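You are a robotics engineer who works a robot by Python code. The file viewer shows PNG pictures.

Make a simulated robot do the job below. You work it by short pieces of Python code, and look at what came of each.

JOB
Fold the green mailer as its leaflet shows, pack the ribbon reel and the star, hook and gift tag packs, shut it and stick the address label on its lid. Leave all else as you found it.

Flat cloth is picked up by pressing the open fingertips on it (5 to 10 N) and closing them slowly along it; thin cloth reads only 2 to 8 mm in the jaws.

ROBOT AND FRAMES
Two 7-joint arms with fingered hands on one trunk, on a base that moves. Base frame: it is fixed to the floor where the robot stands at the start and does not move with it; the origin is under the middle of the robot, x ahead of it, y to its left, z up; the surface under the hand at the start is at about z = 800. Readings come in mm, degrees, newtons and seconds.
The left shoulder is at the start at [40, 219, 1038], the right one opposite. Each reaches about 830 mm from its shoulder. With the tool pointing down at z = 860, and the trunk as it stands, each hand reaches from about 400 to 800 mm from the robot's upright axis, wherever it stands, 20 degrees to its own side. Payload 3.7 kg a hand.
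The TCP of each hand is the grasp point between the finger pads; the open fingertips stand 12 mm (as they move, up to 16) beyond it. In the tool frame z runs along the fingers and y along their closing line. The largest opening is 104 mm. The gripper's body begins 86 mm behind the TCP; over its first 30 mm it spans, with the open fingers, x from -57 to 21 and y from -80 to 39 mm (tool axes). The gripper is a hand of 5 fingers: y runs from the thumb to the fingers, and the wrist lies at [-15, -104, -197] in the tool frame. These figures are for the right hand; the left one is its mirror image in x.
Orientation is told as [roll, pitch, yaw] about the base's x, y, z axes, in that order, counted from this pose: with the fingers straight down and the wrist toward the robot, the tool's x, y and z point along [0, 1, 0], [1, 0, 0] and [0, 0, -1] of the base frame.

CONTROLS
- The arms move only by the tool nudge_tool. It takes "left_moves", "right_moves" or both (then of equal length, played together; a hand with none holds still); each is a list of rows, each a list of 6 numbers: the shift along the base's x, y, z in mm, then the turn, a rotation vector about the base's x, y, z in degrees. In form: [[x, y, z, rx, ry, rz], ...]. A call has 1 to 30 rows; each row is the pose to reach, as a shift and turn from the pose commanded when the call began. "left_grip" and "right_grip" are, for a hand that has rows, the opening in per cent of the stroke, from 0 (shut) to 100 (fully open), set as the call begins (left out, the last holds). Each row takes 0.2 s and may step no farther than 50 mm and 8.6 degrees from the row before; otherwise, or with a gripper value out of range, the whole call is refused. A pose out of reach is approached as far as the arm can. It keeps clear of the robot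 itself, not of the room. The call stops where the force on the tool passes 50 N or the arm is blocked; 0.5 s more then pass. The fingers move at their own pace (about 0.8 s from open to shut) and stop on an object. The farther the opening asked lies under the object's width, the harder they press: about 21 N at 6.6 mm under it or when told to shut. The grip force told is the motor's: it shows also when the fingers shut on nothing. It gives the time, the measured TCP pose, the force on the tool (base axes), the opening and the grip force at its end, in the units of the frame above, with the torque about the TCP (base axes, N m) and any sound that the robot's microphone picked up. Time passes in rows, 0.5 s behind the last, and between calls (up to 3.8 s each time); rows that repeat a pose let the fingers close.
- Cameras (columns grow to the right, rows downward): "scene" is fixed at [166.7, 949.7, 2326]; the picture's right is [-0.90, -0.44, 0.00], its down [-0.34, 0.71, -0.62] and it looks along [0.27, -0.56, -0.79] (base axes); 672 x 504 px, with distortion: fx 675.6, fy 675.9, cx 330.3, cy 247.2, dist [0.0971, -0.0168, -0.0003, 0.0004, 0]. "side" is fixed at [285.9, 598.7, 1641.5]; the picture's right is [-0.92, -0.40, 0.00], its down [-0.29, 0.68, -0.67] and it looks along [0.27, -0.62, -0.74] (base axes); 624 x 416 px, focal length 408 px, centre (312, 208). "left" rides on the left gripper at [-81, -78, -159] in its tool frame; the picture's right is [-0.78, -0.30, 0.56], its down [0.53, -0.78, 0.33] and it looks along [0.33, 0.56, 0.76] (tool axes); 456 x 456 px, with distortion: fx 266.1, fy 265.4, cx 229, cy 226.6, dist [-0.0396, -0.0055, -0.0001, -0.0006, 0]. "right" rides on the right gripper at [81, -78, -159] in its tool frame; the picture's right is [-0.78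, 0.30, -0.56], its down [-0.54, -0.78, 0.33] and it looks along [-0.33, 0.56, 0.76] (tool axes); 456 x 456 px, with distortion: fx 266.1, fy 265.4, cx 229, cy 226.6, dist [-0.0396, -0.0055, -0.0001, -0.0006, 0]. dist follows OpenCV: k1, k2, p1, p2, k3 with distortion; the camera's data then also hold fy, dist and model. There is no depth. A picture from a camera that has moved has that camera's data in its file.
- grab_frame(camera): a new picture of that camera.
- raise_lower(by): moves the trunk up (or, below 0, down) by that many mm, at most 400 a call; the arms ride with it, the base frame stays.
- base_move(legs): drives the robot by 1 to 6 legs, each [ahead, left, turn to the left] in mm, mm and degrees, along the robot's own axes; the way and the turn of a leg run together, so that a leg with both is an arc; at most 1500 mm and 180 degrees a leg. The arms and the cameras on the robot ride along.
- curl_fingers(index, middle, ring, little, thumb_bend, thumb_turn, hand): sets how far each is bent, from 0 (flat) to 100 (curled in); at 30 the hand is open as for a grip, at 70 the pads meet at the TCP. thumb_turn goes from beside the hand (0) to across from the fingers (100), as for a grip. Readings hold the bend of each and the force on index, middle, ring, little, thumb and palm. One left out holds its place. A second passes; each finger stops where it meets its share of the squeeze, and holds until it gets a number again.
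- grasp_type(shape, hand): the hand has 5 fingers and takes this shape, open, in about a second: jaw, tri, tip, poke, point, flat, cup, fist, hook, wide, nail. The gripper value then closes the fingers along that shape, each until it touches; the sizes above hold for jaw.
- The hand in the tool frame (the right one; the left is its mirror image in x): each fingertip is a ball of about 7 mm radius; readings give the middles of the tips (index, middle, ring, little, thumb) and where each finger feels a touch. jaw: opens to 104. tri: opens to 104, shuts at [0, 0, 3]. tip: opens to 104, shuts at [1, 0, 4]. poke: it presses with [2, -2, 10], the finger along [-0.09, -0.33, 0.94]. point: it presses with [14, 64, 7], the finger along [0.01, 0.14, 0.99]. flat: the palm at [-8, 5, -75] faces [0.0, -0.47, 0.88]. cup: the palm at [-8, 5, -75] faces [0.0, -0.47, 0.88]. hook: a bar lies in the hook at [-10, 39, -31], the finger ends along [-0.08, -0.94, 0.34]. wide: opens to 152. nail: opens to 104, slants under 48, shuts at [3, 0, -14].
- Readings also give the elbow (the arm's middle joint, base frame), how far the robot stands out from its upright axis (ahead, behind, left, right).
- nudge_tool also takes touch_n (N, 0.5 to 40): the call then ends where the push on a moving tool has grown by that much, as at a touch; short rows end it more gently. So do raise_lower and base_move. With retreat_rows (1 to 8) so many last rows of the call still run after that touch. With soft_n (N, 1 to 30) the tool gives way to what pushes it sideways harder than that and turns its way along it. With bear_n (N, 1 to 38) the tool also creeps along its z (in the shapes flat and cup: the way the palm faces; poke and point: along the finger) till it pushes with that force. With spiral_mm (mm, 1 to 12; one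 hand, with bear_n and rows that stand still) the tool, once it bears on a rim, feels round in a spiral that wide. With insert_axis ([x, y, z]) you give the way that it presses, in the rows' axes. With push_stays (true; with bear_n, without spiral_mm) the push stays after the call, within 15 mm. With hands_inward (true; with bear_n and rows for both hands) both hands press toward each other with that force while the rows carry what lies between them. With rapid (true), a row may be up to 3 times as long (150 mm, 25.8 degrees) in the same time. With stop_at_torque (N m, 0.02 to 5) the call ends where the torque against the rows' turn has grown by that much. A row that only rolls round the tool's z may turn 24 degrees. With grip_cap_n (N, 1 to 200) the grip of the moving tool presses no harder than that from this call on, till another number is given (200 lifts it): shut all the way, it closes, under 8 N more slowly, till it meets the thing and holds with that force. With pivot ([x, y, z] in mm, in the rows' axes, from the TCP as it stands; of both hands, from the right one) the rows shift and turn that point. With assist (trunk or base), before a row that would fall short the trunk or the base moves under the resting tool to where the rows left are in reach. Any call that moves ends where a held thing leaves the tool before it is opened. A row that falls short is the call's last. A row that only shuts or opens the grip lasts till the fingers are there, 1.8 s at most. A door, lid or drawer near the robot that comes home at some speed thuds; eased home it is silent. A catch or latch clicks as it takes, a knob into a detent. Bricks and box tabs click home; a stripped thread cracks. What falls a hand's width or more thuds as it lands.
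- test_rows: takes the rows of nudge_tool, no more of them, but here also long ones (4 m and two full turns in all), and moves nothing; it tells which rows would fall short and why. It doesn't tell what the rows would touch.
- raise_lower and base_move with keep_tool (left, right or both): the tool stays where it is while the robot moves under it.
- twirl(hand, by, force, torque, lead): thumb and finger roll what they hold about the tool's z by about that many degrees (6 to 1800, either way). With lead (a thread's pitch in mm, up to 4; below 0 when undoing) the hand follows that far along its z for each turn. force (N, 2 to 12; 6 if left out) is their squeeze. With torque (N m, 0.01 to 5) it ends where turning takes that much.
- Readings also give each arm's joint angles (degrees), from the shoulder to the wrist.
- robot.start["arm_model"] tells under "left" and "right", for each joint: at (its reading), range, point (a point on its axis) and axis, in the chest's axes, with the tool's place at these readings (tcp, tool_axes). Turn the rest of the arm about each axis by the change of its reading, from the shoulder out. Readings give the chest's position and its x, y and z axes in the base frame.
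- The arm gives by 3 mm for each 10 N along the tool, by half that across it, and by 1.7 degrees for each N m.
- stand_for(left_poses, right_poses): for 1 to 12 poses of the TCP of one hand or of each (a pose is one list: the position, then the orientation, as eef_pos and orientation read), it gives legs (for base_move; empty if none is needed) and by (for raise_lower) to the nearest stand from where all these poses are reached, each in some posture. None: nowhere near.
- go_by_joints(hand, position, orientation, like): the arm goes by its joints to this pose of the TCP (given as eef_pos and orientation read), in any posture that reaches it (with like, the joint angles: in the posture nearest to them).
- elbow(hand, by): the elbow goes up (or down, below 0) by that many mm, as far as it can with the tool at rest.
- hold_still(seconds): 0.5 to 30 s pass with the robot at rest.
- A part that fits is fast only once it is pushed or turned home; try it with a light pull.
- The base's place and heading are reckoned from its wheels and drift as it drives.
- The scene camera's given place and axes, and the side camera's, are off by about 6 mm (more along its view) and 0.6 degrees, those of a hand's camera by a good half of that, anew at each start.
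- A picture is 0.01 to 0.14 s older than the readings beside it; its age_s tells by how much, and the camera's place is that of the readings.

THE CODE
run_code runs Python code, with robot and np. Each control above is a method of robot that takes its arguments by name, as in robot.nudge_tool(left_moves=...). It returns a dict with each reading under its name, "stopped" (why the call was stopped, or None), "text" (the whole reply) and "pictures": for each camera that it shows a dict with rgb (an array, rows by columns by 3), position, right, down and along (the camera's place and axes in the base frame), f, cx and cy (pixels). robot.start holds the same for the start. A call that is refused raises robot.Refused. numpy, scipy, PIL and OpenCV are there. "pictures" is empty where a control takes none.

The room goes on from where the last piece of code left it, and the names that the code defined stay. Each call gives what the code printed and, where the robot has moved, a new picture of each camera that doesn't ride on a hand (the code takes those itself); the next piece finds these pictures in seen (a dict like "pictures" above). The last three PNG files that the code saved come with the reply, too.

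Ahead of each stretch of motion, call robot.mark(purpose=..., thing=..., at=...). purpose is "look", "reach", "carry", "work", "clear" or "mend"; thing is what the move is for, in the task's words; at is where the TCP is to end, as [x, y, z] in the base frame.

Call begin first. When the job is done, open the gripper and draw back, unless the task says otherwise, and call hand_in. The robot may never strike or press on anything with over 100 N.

Request:
begin()

```text
The code runs in /workdir/runs/start0.
t: 0.0
left_eef_pos: [545.0, 192.0, 1055.5]
left_orientation: [-0.1, 0.1, 0.0]
left_ft_force: [-0.1, 0.7, -0.4]
left_ft_torque: [-0.03, -0.01, 0.02]
left_gripper_width: 103.5
left_gripper_force: 0.0
left_shape: jaw
left_bend: [30.0, 30.0, 30.0, 30.0, 30.0, 97.0]
left_finger forces: [0.0, 0.1, 0.0, 0.0, 0.0, 0.0]
left_fingertips: [[-5.9, 58.4, 2.9], [10.7, 59.8, 4.2], [28.1, 60.1, -0.1], [43.0, 56.4, -18.4], [-0.2, -59.5, 2.7]]
left_joint angles: [90.0, 33.1, -46.4, 92.0, 58.5, -109.2, 41.4]
left_elbow: [311.8, 379.8, 1052.7]
right_eef_pos: [452.3, -193.7, 999.1]
right_orientation: [0.0, 0.1, 0.0]
right_ft_force: [0.4, 0.7, 0.6]
right_ft_torque: [-0.02, 0.03, 0.0]
right_gripper_width: 104.0
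right_gripper_force: 0.1
right_shape: jaw
right_bend: [30.0, 30.0, 30.0, 30.0, 30.0, 97.0]
right_finger forces: [0.0, 0.0, 0.0, 0.0, 0.0, 0.0]
right_fingertips: [[6.2, 58.5, 3.2], [-10.9, 59.3, 3.5], [-28.1, 59.1, -0.2], [-42.9, 56.8, -19.0], [0.5, -58.8, 2.2]]
right_joint angles: [88.5, 48.1, -54.1, 118.9, -109.7, 105.9, -119.9]
right_elbow: [261.1, -443.6, 1043.7]
trunk travel left (down, up): [-275.0, 196.0]
robot x, y, heading: [0.4, -0.1, -0.2]
stands out: [621.0, 409.0, 460.0, 519.0]
chest position: [2.9, 0.1, 1038.3]
chest axes: [[1.0, 0.0, -0.0019], [0.0, 1.0, 0.0002], [0.0019, -0.0002, 1.0]]
at 0 s; pictures: scene, side
```

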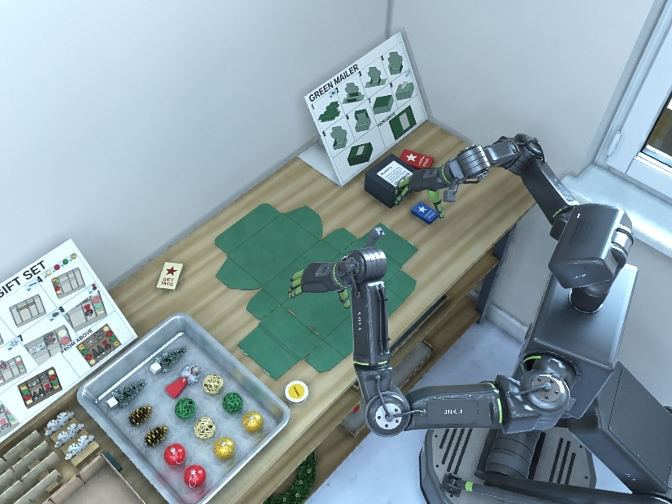

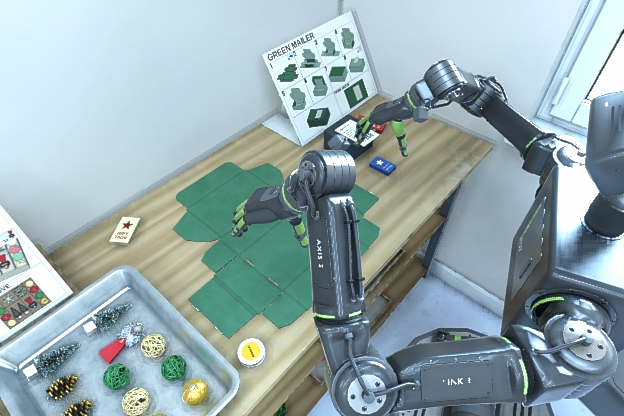

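```python
from PIL import Image
import cv2, json, os
print(robot.start.keys())
print(robot.start["arm_model"])
P={}
for c in ["scene","side","left","right"]:
    r=robot.grab_frame(camera=c)
    P[c]=r["pictures"][c]
    print(c,{k:v for k,v in P[c].items() if k!='rgb'})
def up(a,s): return cv2.resize(a,None,fx=s,fy=s,interpolation=cv2.INTER_CUBIC)
Image.fromarray(up(P['left']['rgb'],2)).save('l.png')
Image.fromarray(up(P['right']['rgb'],2)).save('r.png')
Image.fromarray(up(P['scene']['rgb'][20:200,290:450],6)).save('s.png')
```

```text
dict_keys(['stopped', 'text', 't', 'left_eef_pos', 'left_orientation', 'left_ft_force', 'left_ft_torque', 'left_gripper_width', 'left_gripper_force', 'left_shape', 'left_bend', 'left_finger forces', 'left_fingertips', 'left_joint angles', 'left_elbow', 'right_eef_pos', 'right_orientation', 'right_ft_force', 'right_ft_torque', 'right_gripper_width', 'right_gripper_force', 'right_shape', 'right_bend', 'right_finger forces', 'right_fingertips', 'right_joint angles', 'right_elbow', 'trunk travel left (down, up)', 'robot x, y, heading', 'stands out', 'chest position', 'chest axes', 'pictures', 'arm_model'])
{'left': {'at': [90.01, 33.13, -46.38, 91.98, 58.5, -109.24, 41.44], 'range': [[-66.0, 170.0], [-23.0, 147.0], [-147.0, 147.0], [2.0, 144.0], [-164.0, 164.0], [-115.0, 115.0], [-172.0, 172.0]], 'point': [[38.0, 150.8, 0.6], [38.0, 219.4, 0.6], [117.7, 271.4, 0.8], [311.6, 380.6, 15.0], [362.8, 332.6, 80.2], [435.4, 208.2, 217.6], [468.7, 208.2, 173.8]], 'axis': [[0.0, -1.0, 0.0002], [-0.0022, 0.0002, 1.0], [-0.8375, -0.5465, -0.0017], [0.3785, -0.5778, -0.7231], [-0.365, 0.6247, -0.6903], [-0.5275, -0.7497, -0.3996], [-0.604, 0.0002, 0.797]], 'slides': [False, False, False, False, False, False, False], 'tcp': [540.4, 193.1, 20.7], 'tool_axes':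 [[0.0, 1.0, -0.0003], [1.0, 0.0, 0.0027], [0.0027, -0.0003, -1.0]]}, 'right': {'at': [88.51, 48.08, -54.11, 118.92, -109.65, 105.87, -119.91], 'range': [[-66.0, 170.0], [-23.0, 147.0], [-147.0, 147.0], [2.0, 144.0], [-164.0, 164.0], [-115.0, 115.0], [-172.0, 172.0]], 'point': [[38.0, -150.4, 0.7], [38.0, -218.9, 0.7], [101.6, -289.7, -0.8], [262.2, -444.1, 7.1], [300.2, -373.8, 59.9], [343.4, -207.8, 161.1], [376.6, -207.8, 117.2]], 'axis': [[0.0, -1.0, 0.0002], [-0.0241, -0.0002, -0.9997], [0.6678, -0.7441, -0.0159], [-0.4166, -0.3915, 0.8205], [0.2169, 0.8336, 0.5079], [-0.6913, 0.4985, -0.523], [0.6036, 0.0006, -0.7973]], 'slides': [False, False, False, False, False, False, False], 'tcp': [448.3, -192.7, -35.9], 'tool_axes': [[-0.0005, 1.0, 0.0004], [1.0, 0.0005, 0.0023], [0.0023, 0.0004, -1.0]]}}
scene {'position': array([ 166.7,  949.7, 2326. ]), 'right': array([-0.9   , -0.4359,  0.    ]), 'down': array([-0.3431,  0.7085, -0.6166]), 'along': array([ 0.2688, -0.555 , -0.7873]), 'f': 675.6, 'cx': 330.3, 'cy': 247.2, 'fy': 675.9, 'dist': array([ 0.0971, -0.0168, -0.0003,  0.0004,  0.    ]), 'model': 'radial', 'age_s': 0.076}
side {'position': array([ 285.9,  598.7, 1641.5]), 'right': array([-0.9179, -0.3969,  0.    ]), 'down': array([-0.2929,  0.6774, -0.6747]), 'along': array([ 0.2678, -0.6193, -0.7381]), 'f': 408.2, 'cx': 312.0, 'cy': 208.0, 'age_s': 0.035}
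left {'position': array([ 465.6,  111.7, 1214.8]), 'right': array([-0.2957, -0.7768, -0.556 ]), 'down': array([-0.7779,  0.5336, -0.3318]), 'along': array([ 0.5544,  0.3345, -0.7621]), 'f': 266.1, 'cx': 229.0, 'cy': 226.6, 'fy': 265.4, 'dist': array([-0.0396, -0.0055, -0.0001, -0.0006,  0.    ]), 'model': 'radial', 'age_s': 0.028}
right {'position': array([ 374. , -112.2, 1157.1]), 'right': array([ 0.2972, -0.7768,  0.5552]), 'down': array([-0.777 , -0.5347, -0.3323]), 'along': array([ 0.5549, -0.3326, -0.7625]), 'f': 266.1, 'cx': 229.0, 'cy': 226.6, 'fy': 265.4, 'dist': array([-0.0396, -0.0055, -0.0001, -0.0006,  0.    ]), 'model': 'radial', 'age_s': 0.027}
at 0 s; pictures: l.png, r.png, s.png
```

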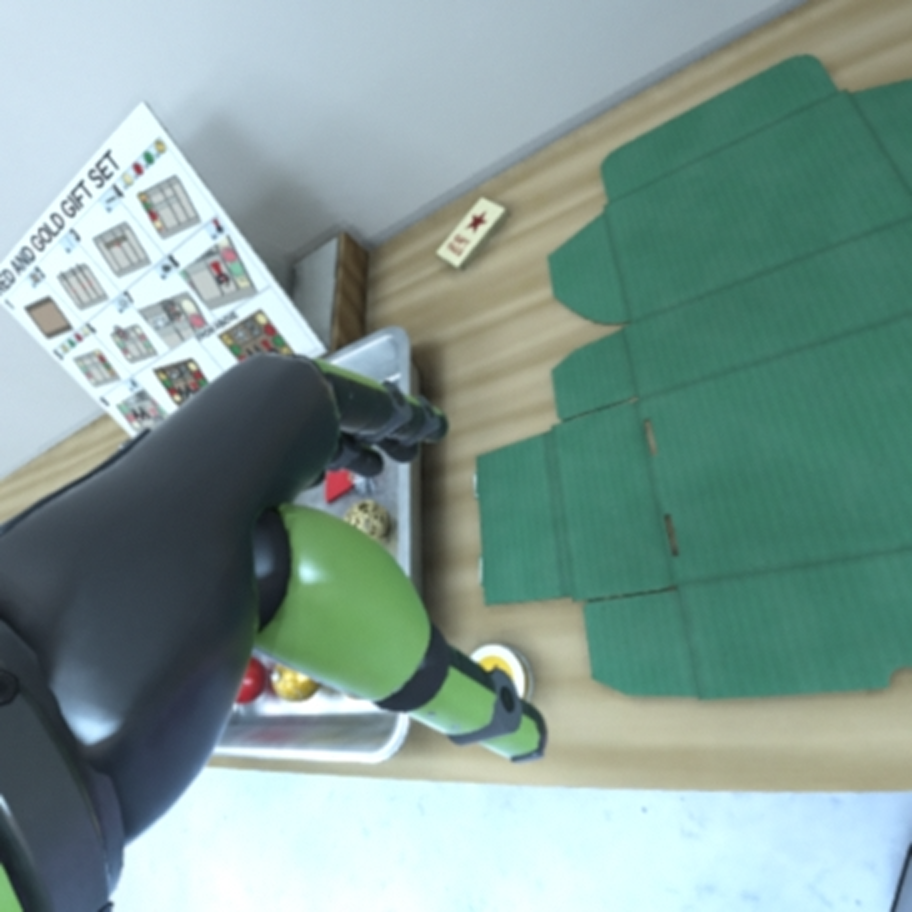

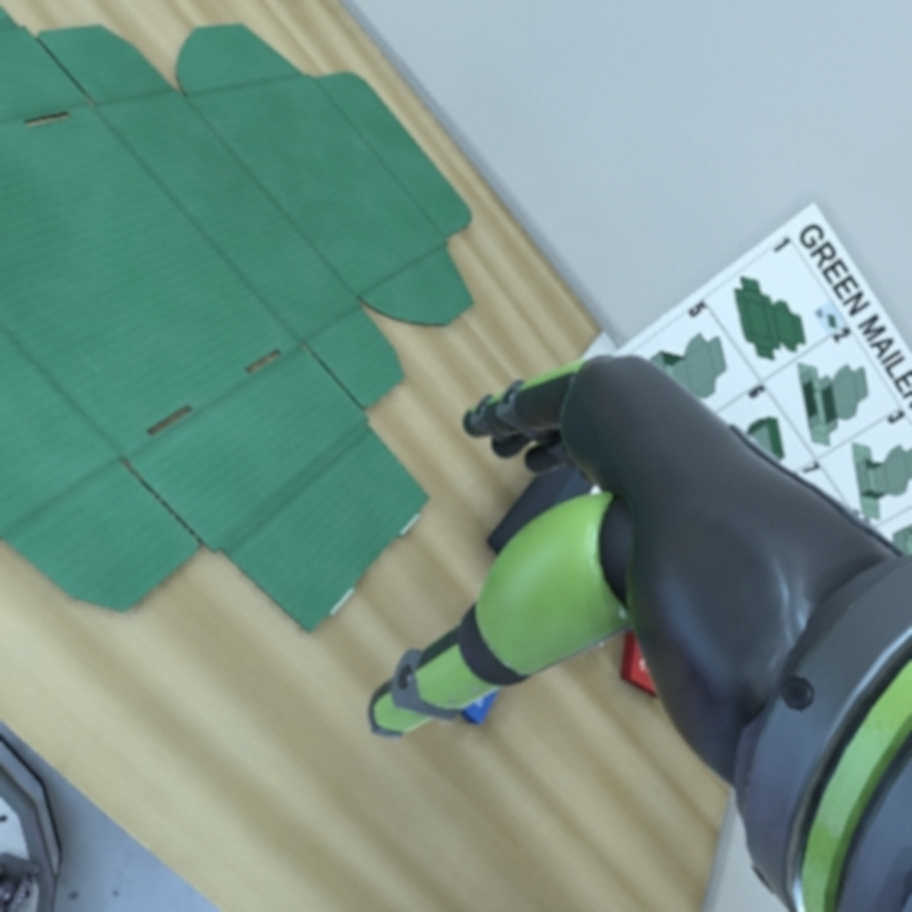

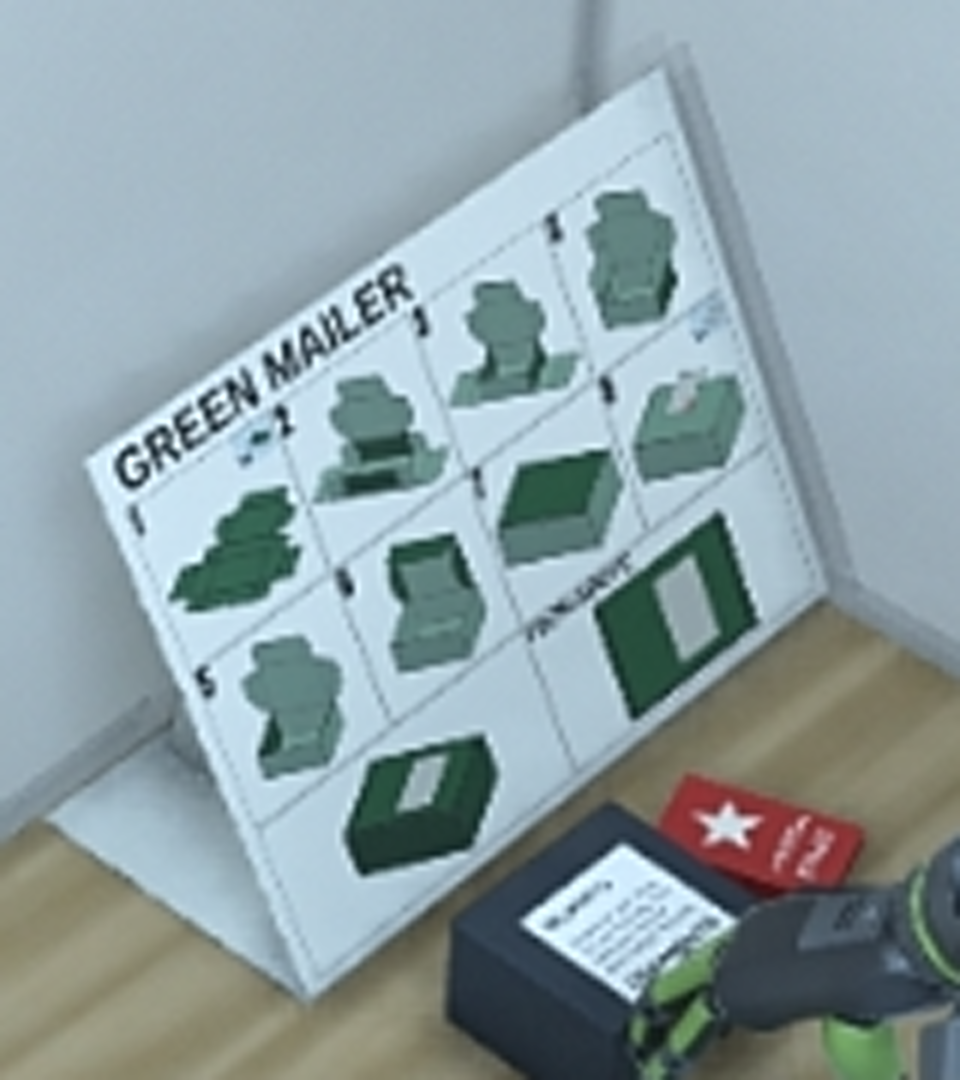

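```python
from scipy.spatial.transform import Rotation as Rot
from scipy.optimize import least_squares
def proj(p,X):
    X=np.asarray(X,float); d=X-p['position']
    x=d@p['right']; y=d@p['down']; z=d@p['along']
    z=np.where(z<1e-3,1e-3,z)
    x=x/z;y=y/z
    if 'dist' in p:
        k1,k2,p1,p2,k3=p['dist']; r2=x*x+y*y
        r2c=np.minimum(r2,3)
        f=1+k1*r2c+k2*r2c**2+k3*r2c**3
        x,y=x*f+2*p1*x*y+p2*(r2+2*x*x), y*f+p1*(r2+2*y*y)+2*p2*x*y
    return np.stack([p['f']*x+p['cx'],p.get('fy',p['f'])*y+p['cy']],-1)
def ray(p,u,v):
    K=np.array([[p['f'],0,p['cx']],[0,p.get('fy',p['f']),p['cy']],[0,0,1]],float)
    xy=cv2.undistortPoints(np.array([[[u,v]]],float),K,np.array(p.get('dist',np.zeros(5)),float))[0,0]
    d=xy[0]*p['right']+xy[1]*p['down']+p['along']
    return d/np.linalg.norm(d)
def onz(p,u,v,z):
    d=ray(p,u,v); return p['position']+d*(z-p['position'][2])/d[2]
def tri(obs):
    A=np.zeros((3,3));b=np.zeros(3)
    for p,u,v in obs:
        d=ray(p,u,v);M=np.eye(3)-np.outer(d,d);A+=M;b+=M@p['position']
    X=np.linalg.solve(A,b)
    return X,[np.round(proj(p,X)-[u,v],1) for p,u,v in obs]
def top(p,x0,x1,y0,y1,z,s=1.5,grid=50):
    # picture: up = +x, left=+y
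    xs=np.arange(x1,x0,-1/s); ys=np.arange(y1,y0,-1/s)
    Y,X=np.meshgrid(ys,xs)
    uv=proj(p,np.stack([X,Y,np.full_like(X,z)],-1)).astype(np.float32)
    im=cv2.remap(p['rgb'],uv[...,0],uv[...,1],cv2.INTER_CUBIC).copy()
    if grid:
        ov=im.copy()
        for x in np.arange(np.ceil(x0/grid)*grid,x1,grid):
            r=int(round((x1-x)*s)); cv2.line(ov,(0,r),(im.shape[1],r),(255,255,0),1)
        for y in np.arange(np.ceil(y0/grid)*grid,y1,grid):
            c=int(round((y1-y)*s)); cv2.line(ov,(c,0),(c,im.shape[0]),(255,255,0),1)
        im=cv2.addWeighted(im,.75,ov,.25,0)
        for x in np.arange(np.ceil(x0/grid)*grid,x1,grid):
            r=int(round((x1-x)*s)); cv2.putText(im,str(int(x)),(2,r-2),0,.4,(255,0,0),1)
        for y in np.arange(np.ceil(y0/grid)*grid,y1,grid):
            c=int(round((y1-y)*s)); cv2.putText(im,str(int(y)),(c+2,12),0,.4,(255,0,0),1)
    return im
def avg(c,n=8):
    ps=[robot.grab_frame(camera=c)["pictures"][c] for i in range(n)]
    p=dict(ps[-1]); p['rgb']=np.mean([q['rgb'].astype(float) for q in ps],0).round().astype(np.uint8); return p
def sv(a,n): Image.fromarray(a).save(n)
for c in P: P[c]=avg(c)
P0=dict(P)
sv(top(P['scene'],250,950,-550,500,800,1.2),'a.png')
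sv(top(P['left'],280,900,-300,420,800,1.5),'b.png')
sv(top(P['right'],280,900,-420,300,800,1.5),'c.png')
```

```text
at 0 s; pictures: a.png, b.png, c.png
```

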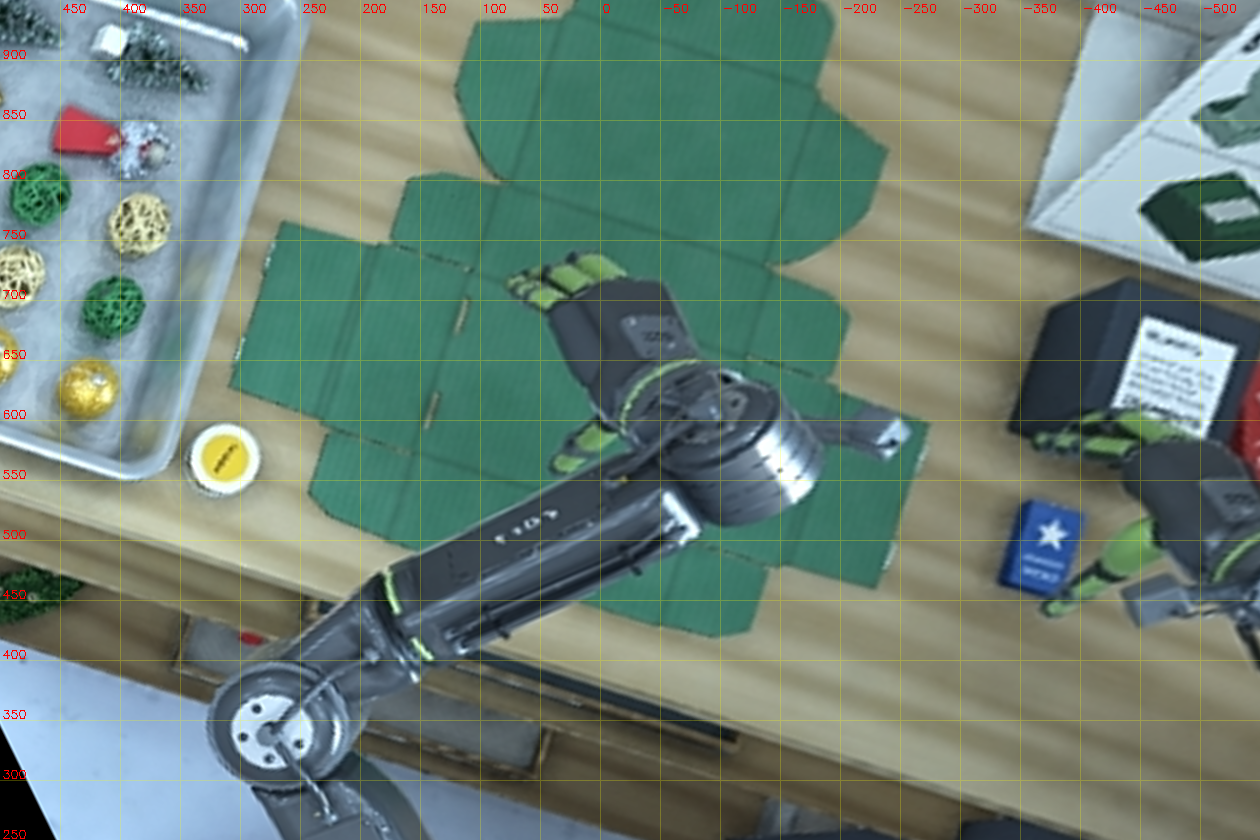

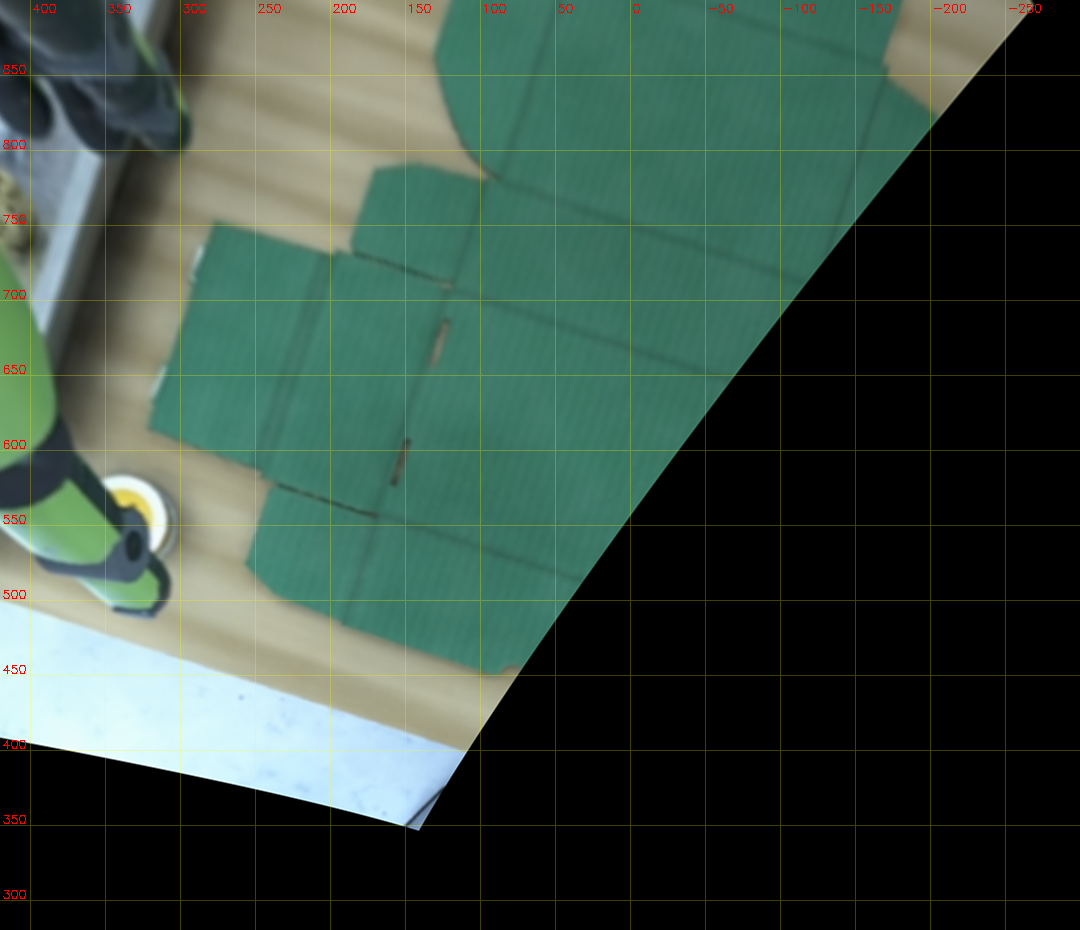

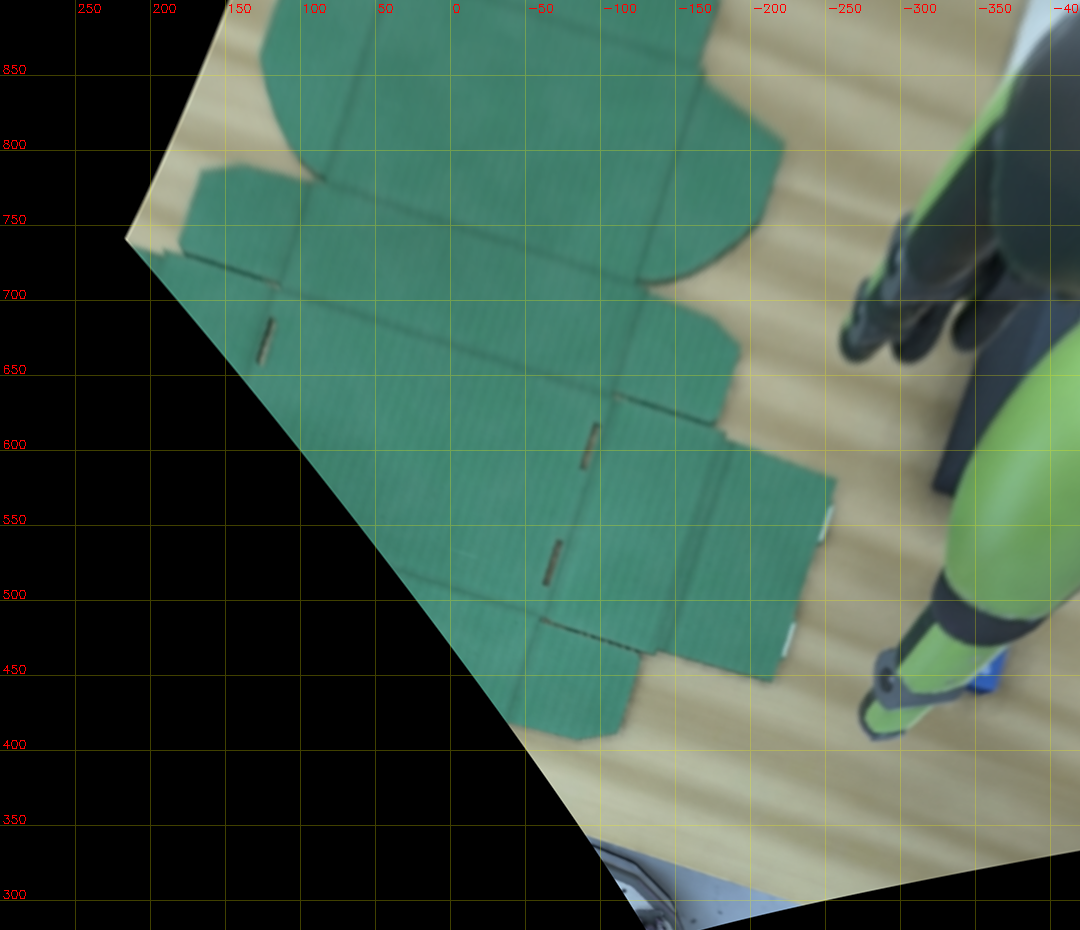

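```python
ps=avg('scene',24); pd=avg('side',24)
def rect(p,quad,W,H):
    M=cv2.getPerspectiveTransform(np.float32([[0,0],[W,0],[W,H],[0,H]]),np.float32(quad))
    im=cv2.warpPerspective(p['rgb'],M,(W,H),flags=cv2.INTER_LANCZOS4|cv2.WARP_INVERSE_MAP)
    return im
q=[[290+82/6-.5,20+460/6-.5],[290+665/6-.5,20+65/6-.5],[290+828/6-.5,20+590/6-.5],[290+308/6-.5,20+1000/6-.5]]
sv(rect(ps,q,1200,900),'a.png')
sv(rect(pd,[[263,54],[352,10],[378,93],[301,146]],1200,900),'b.png')
sv(up(pd['rgb'][90:200,310:430],8),'c.png')
```

```text
at 0 s; pictures: a.png, b.png, c.png
```

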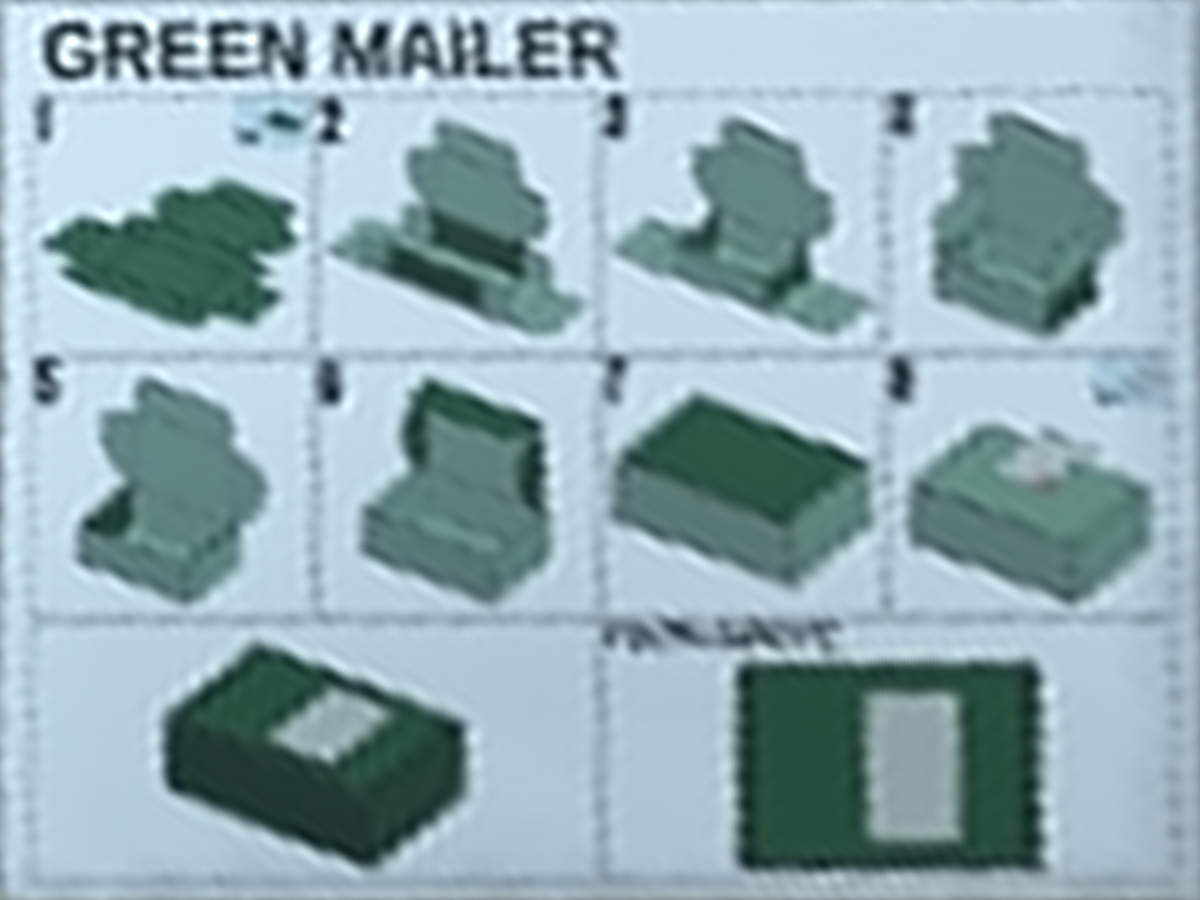

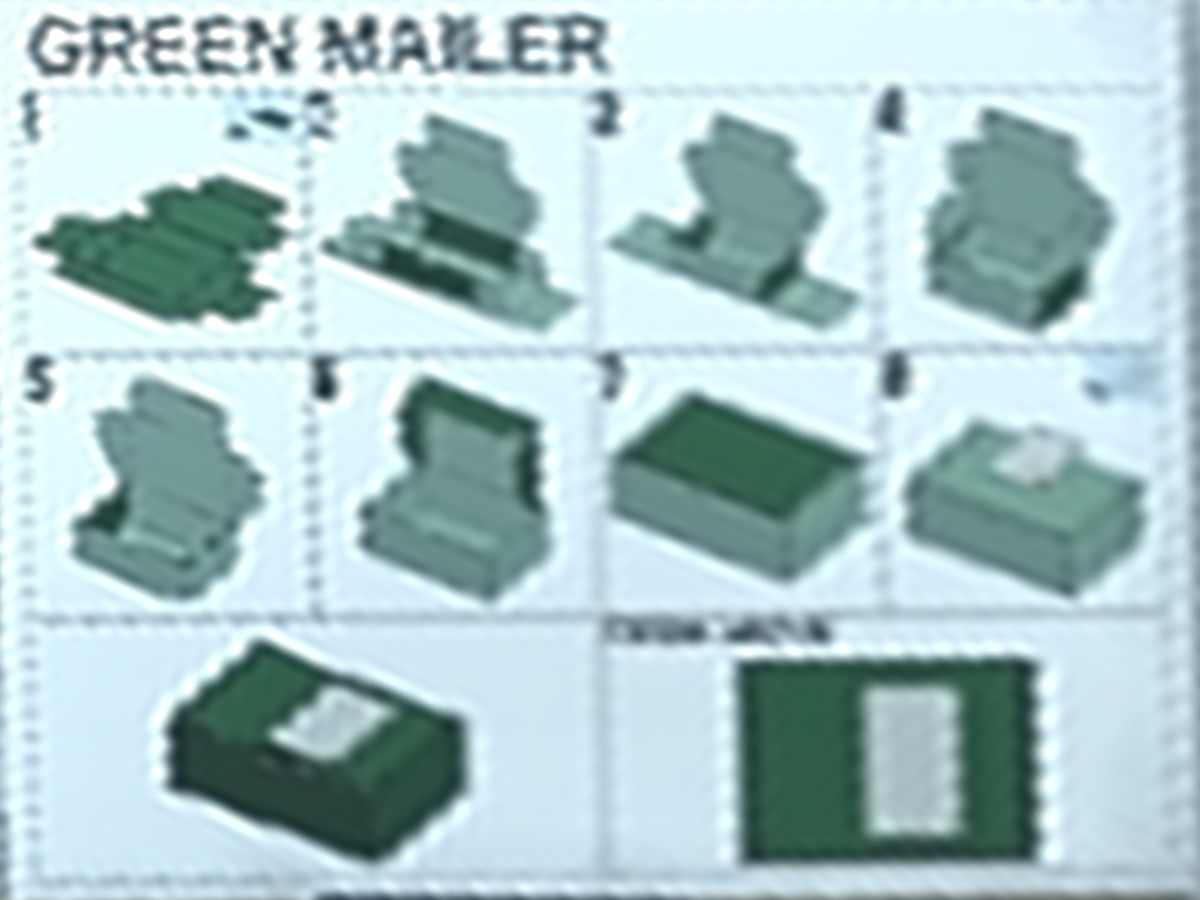

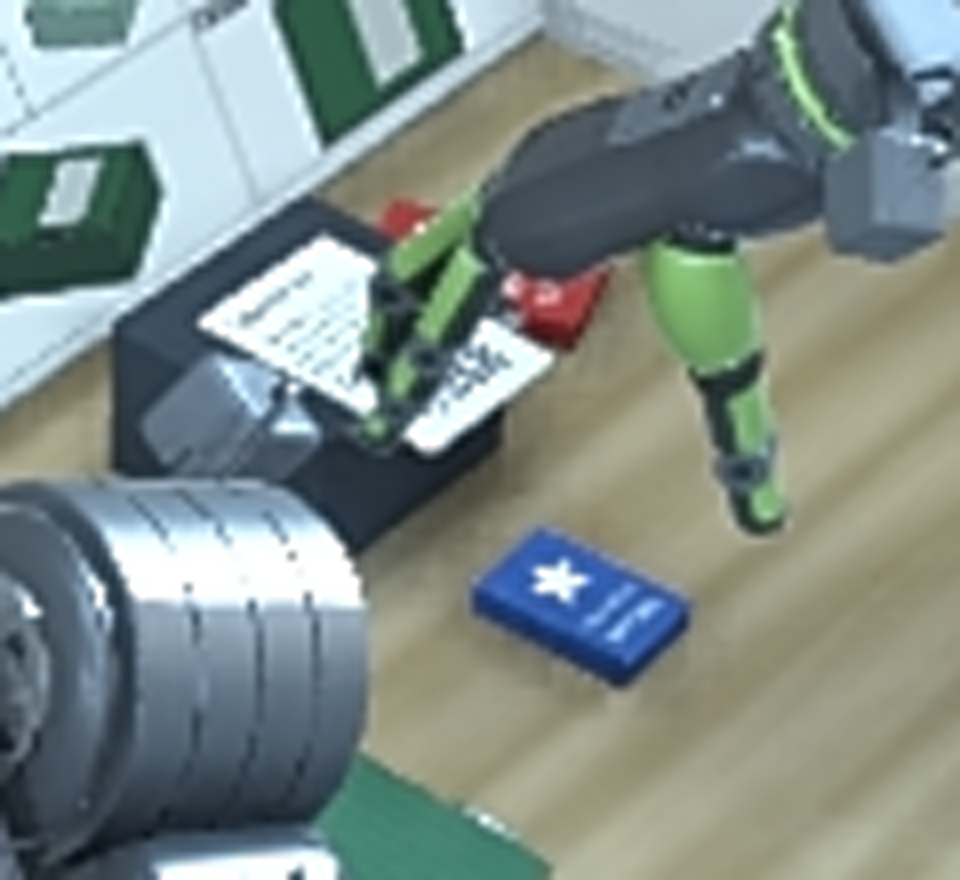

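```python
P0['scene']=ps;P0['side']=pd
BF=dict(o=np.array([598.,28.,0.]),a=-18.2)
def RB(F=None):
    F=F or BF; return Rot.from_euler('z',F['a'],degrees=True).as_matrix()
def B2W(X,F=None):
    F=F or BF; return np.asarray(X,float)@RB(F).T+F['o']
def W2B(X,F=None):
    F=F or BF; return (np.asarray(X,float)-F['o'])@RB(F)
def topb(p,x0,x1,y0,y1,z,s=1.5,grid=50,F=None,gain=1):
    xs=np.arange(x1,x0,-1/s); ys=np.arange(y1,y0,-1/s)
    Y,X=np.meshgrid(ys,xs)
    uv=proj(p,B2W(np.stack([X,Y,np.full_like(X,z)],-1),F)).astype(np.float32)
    im=cv2.remap(p['rgb'],uv[...,0],uv[...,1],cv2.INTER_CUBIC).copy()
    if gain!=1: im=np.clip((im.astype(float)-100)*gain+128,0,255).astype(np.uint8)
    if grid:
        ov=im.copy()
        for x in np.arange(np.ceil(x0/grid)*grid,x1,grid):
            r=int(round((x1-x)*s)); cv2.line(ov,(0,r),(im.shape[1],r),(255,255,0),1)
        for y in np.arange(np.ceil(y0/grid)*grid,y1,grid):
            c=int(round((y1-y)*s)); cv2.line(ov,(c,0),(c,im.shape[0]),(255,255,0),1)
        im=cv2.addWeighted(im,.8,ov,.2,0)
        for x in np.arange(np.ceil(x0/grid)*grid,x1,grid):
            r=int(round((x1-x)*s)); cv2.putText(im,str(int(x)),(2,r-2),0,.4,(255,0,0),1)
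        for y in np.arange(np.ceil(y0/grid)*grid,y1,grid):
            c=int(round((y1-y)*s)); cv2.putText(im,str(int(y)),(c+2,12),0,.4,(255,0,0),1)
    return im
sv(topb(P0['left'],-220,420,-200,340,800,2,gain=1.6),'a.png')
sv(topb(P0['right'],-220,420,-340,200,800,2,gain=1.6),'b.png')
sv(topb(P0['scene'],-250,520,-750,450,800,1.2),'c.png')
```

```text
at 0 s; pictures: a.png, b.png, c.png
```

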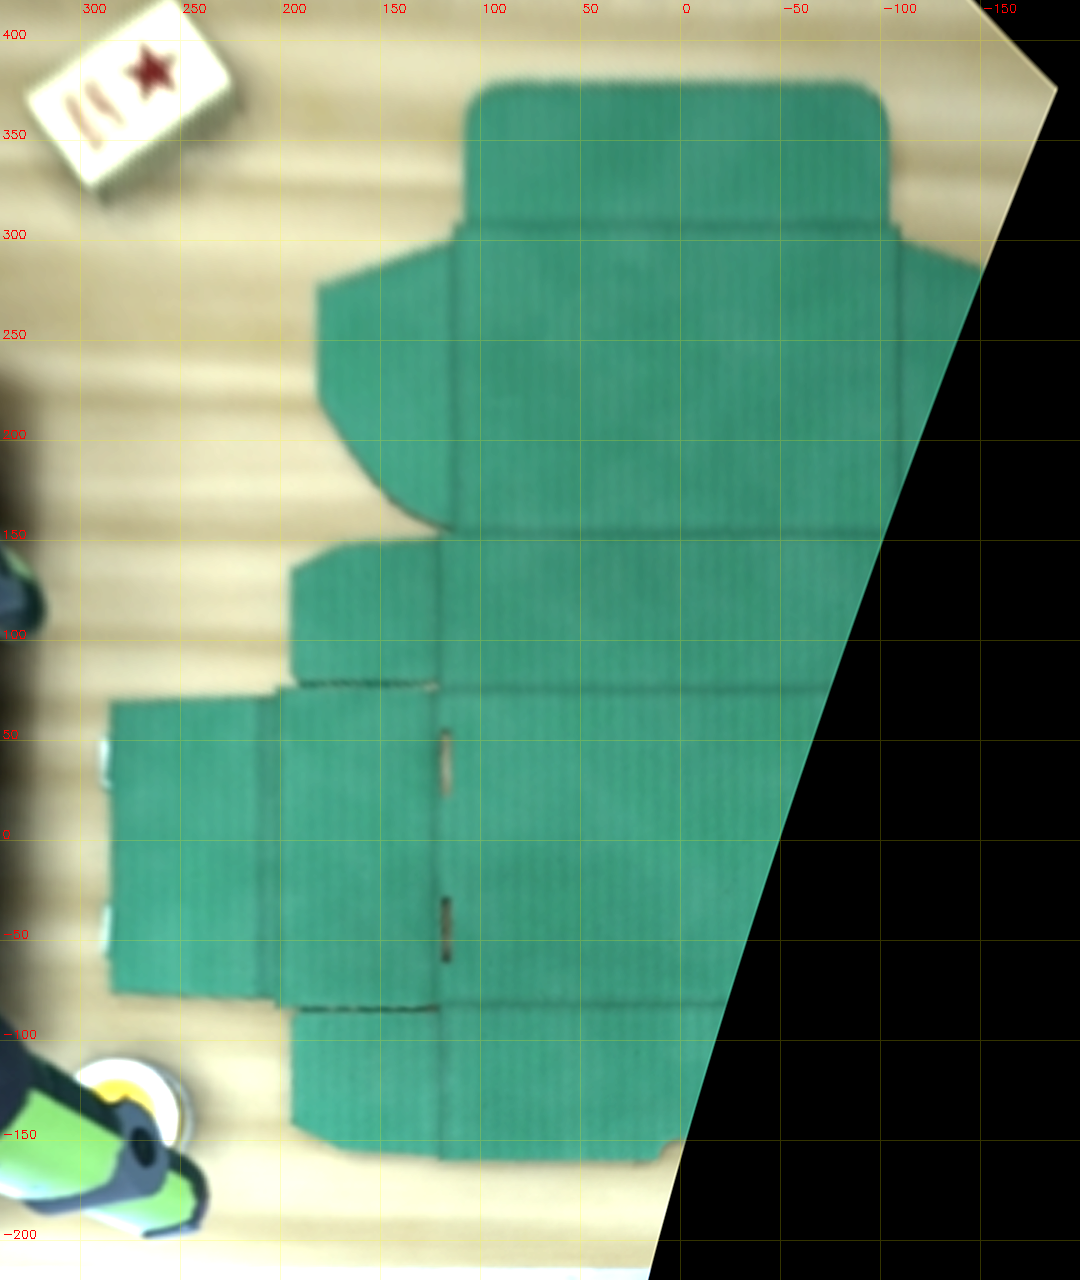

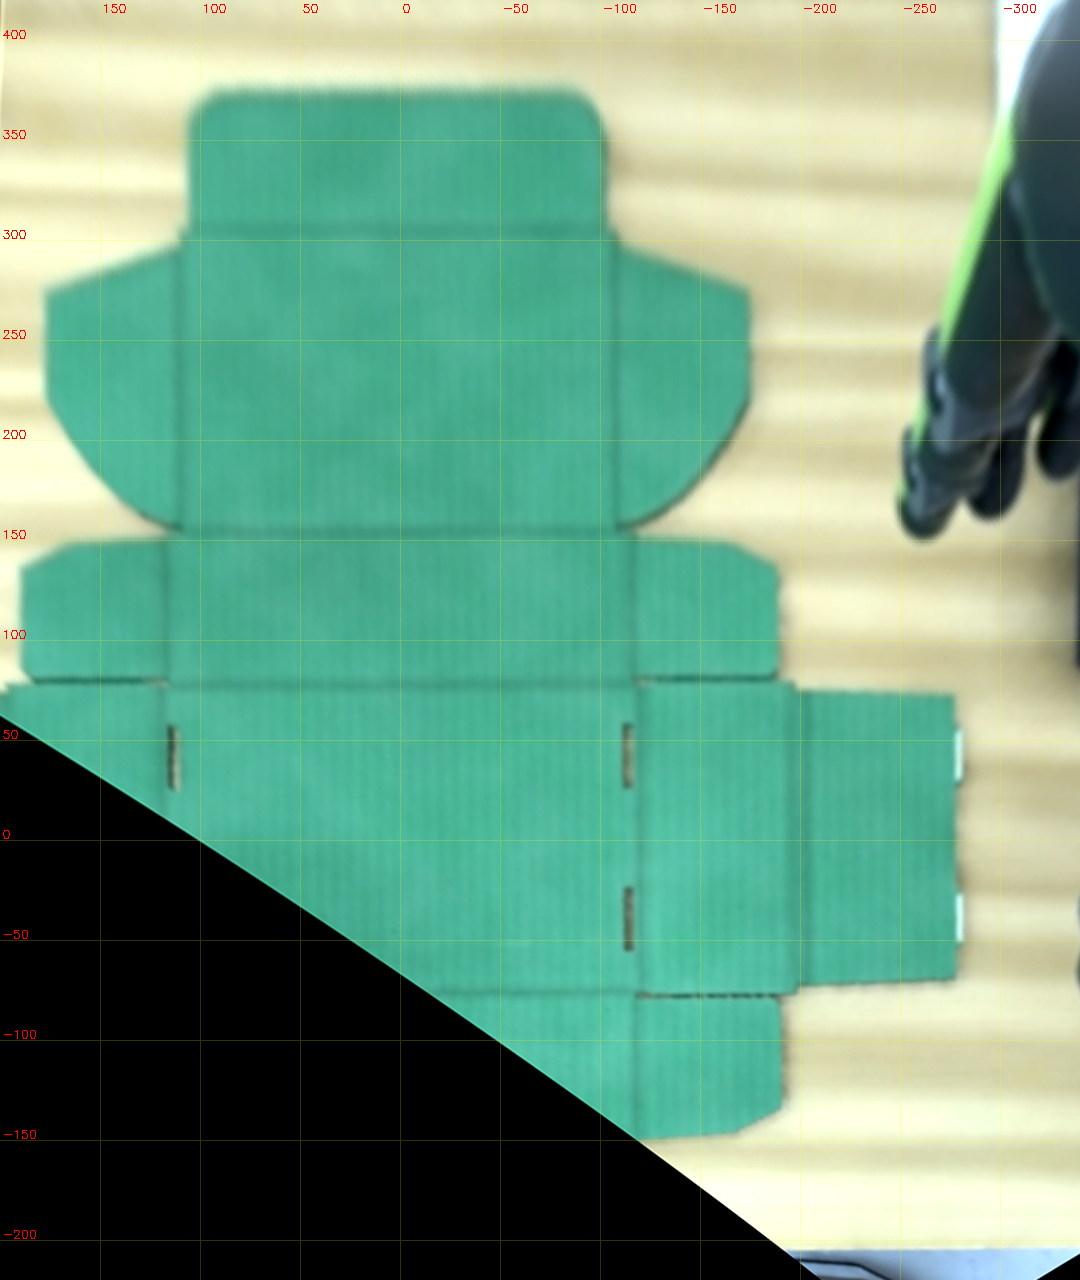

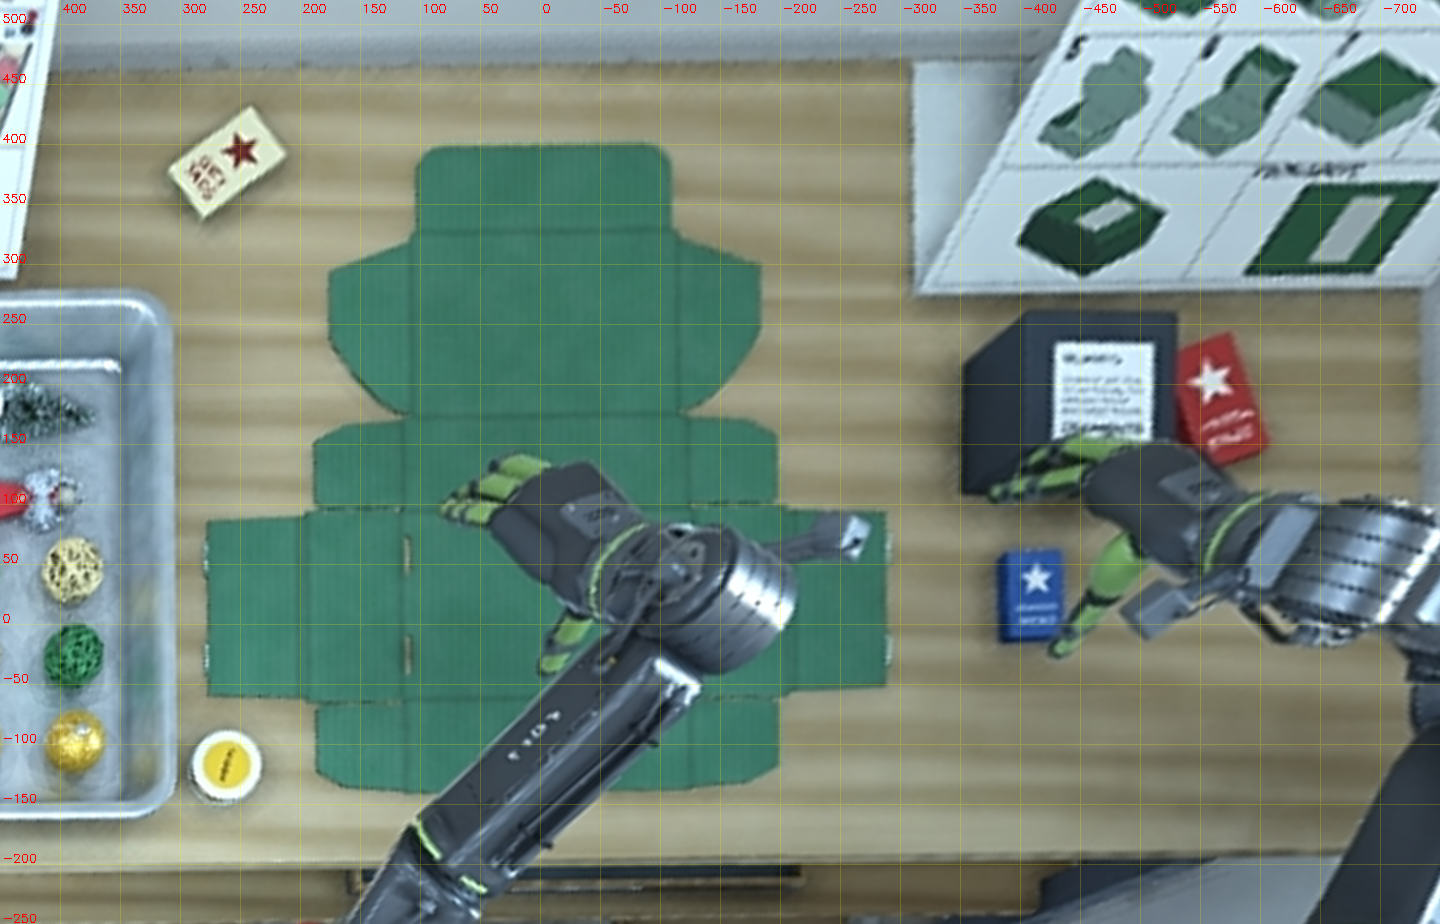

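```python
sv(up(ps['rgb'][300:504,380:672],4),'a.png')
sv(up(pd['rgb'][130:270,200:400],6),'b.png')
sv(np.hstack([topb(ps,-1000,-100,-700,300,z,0.6,grid=100) for z in (0,250)]),'c.png')
print(W2B([0,0,0]))
print([m for m in dir(robot) if not m.startswith('_')])
```

```text
[-559.33790909 -213.37549871    0.        ]
['Refused', 'start']
at 0 s; pictures: a.png, b.png, c.png
```

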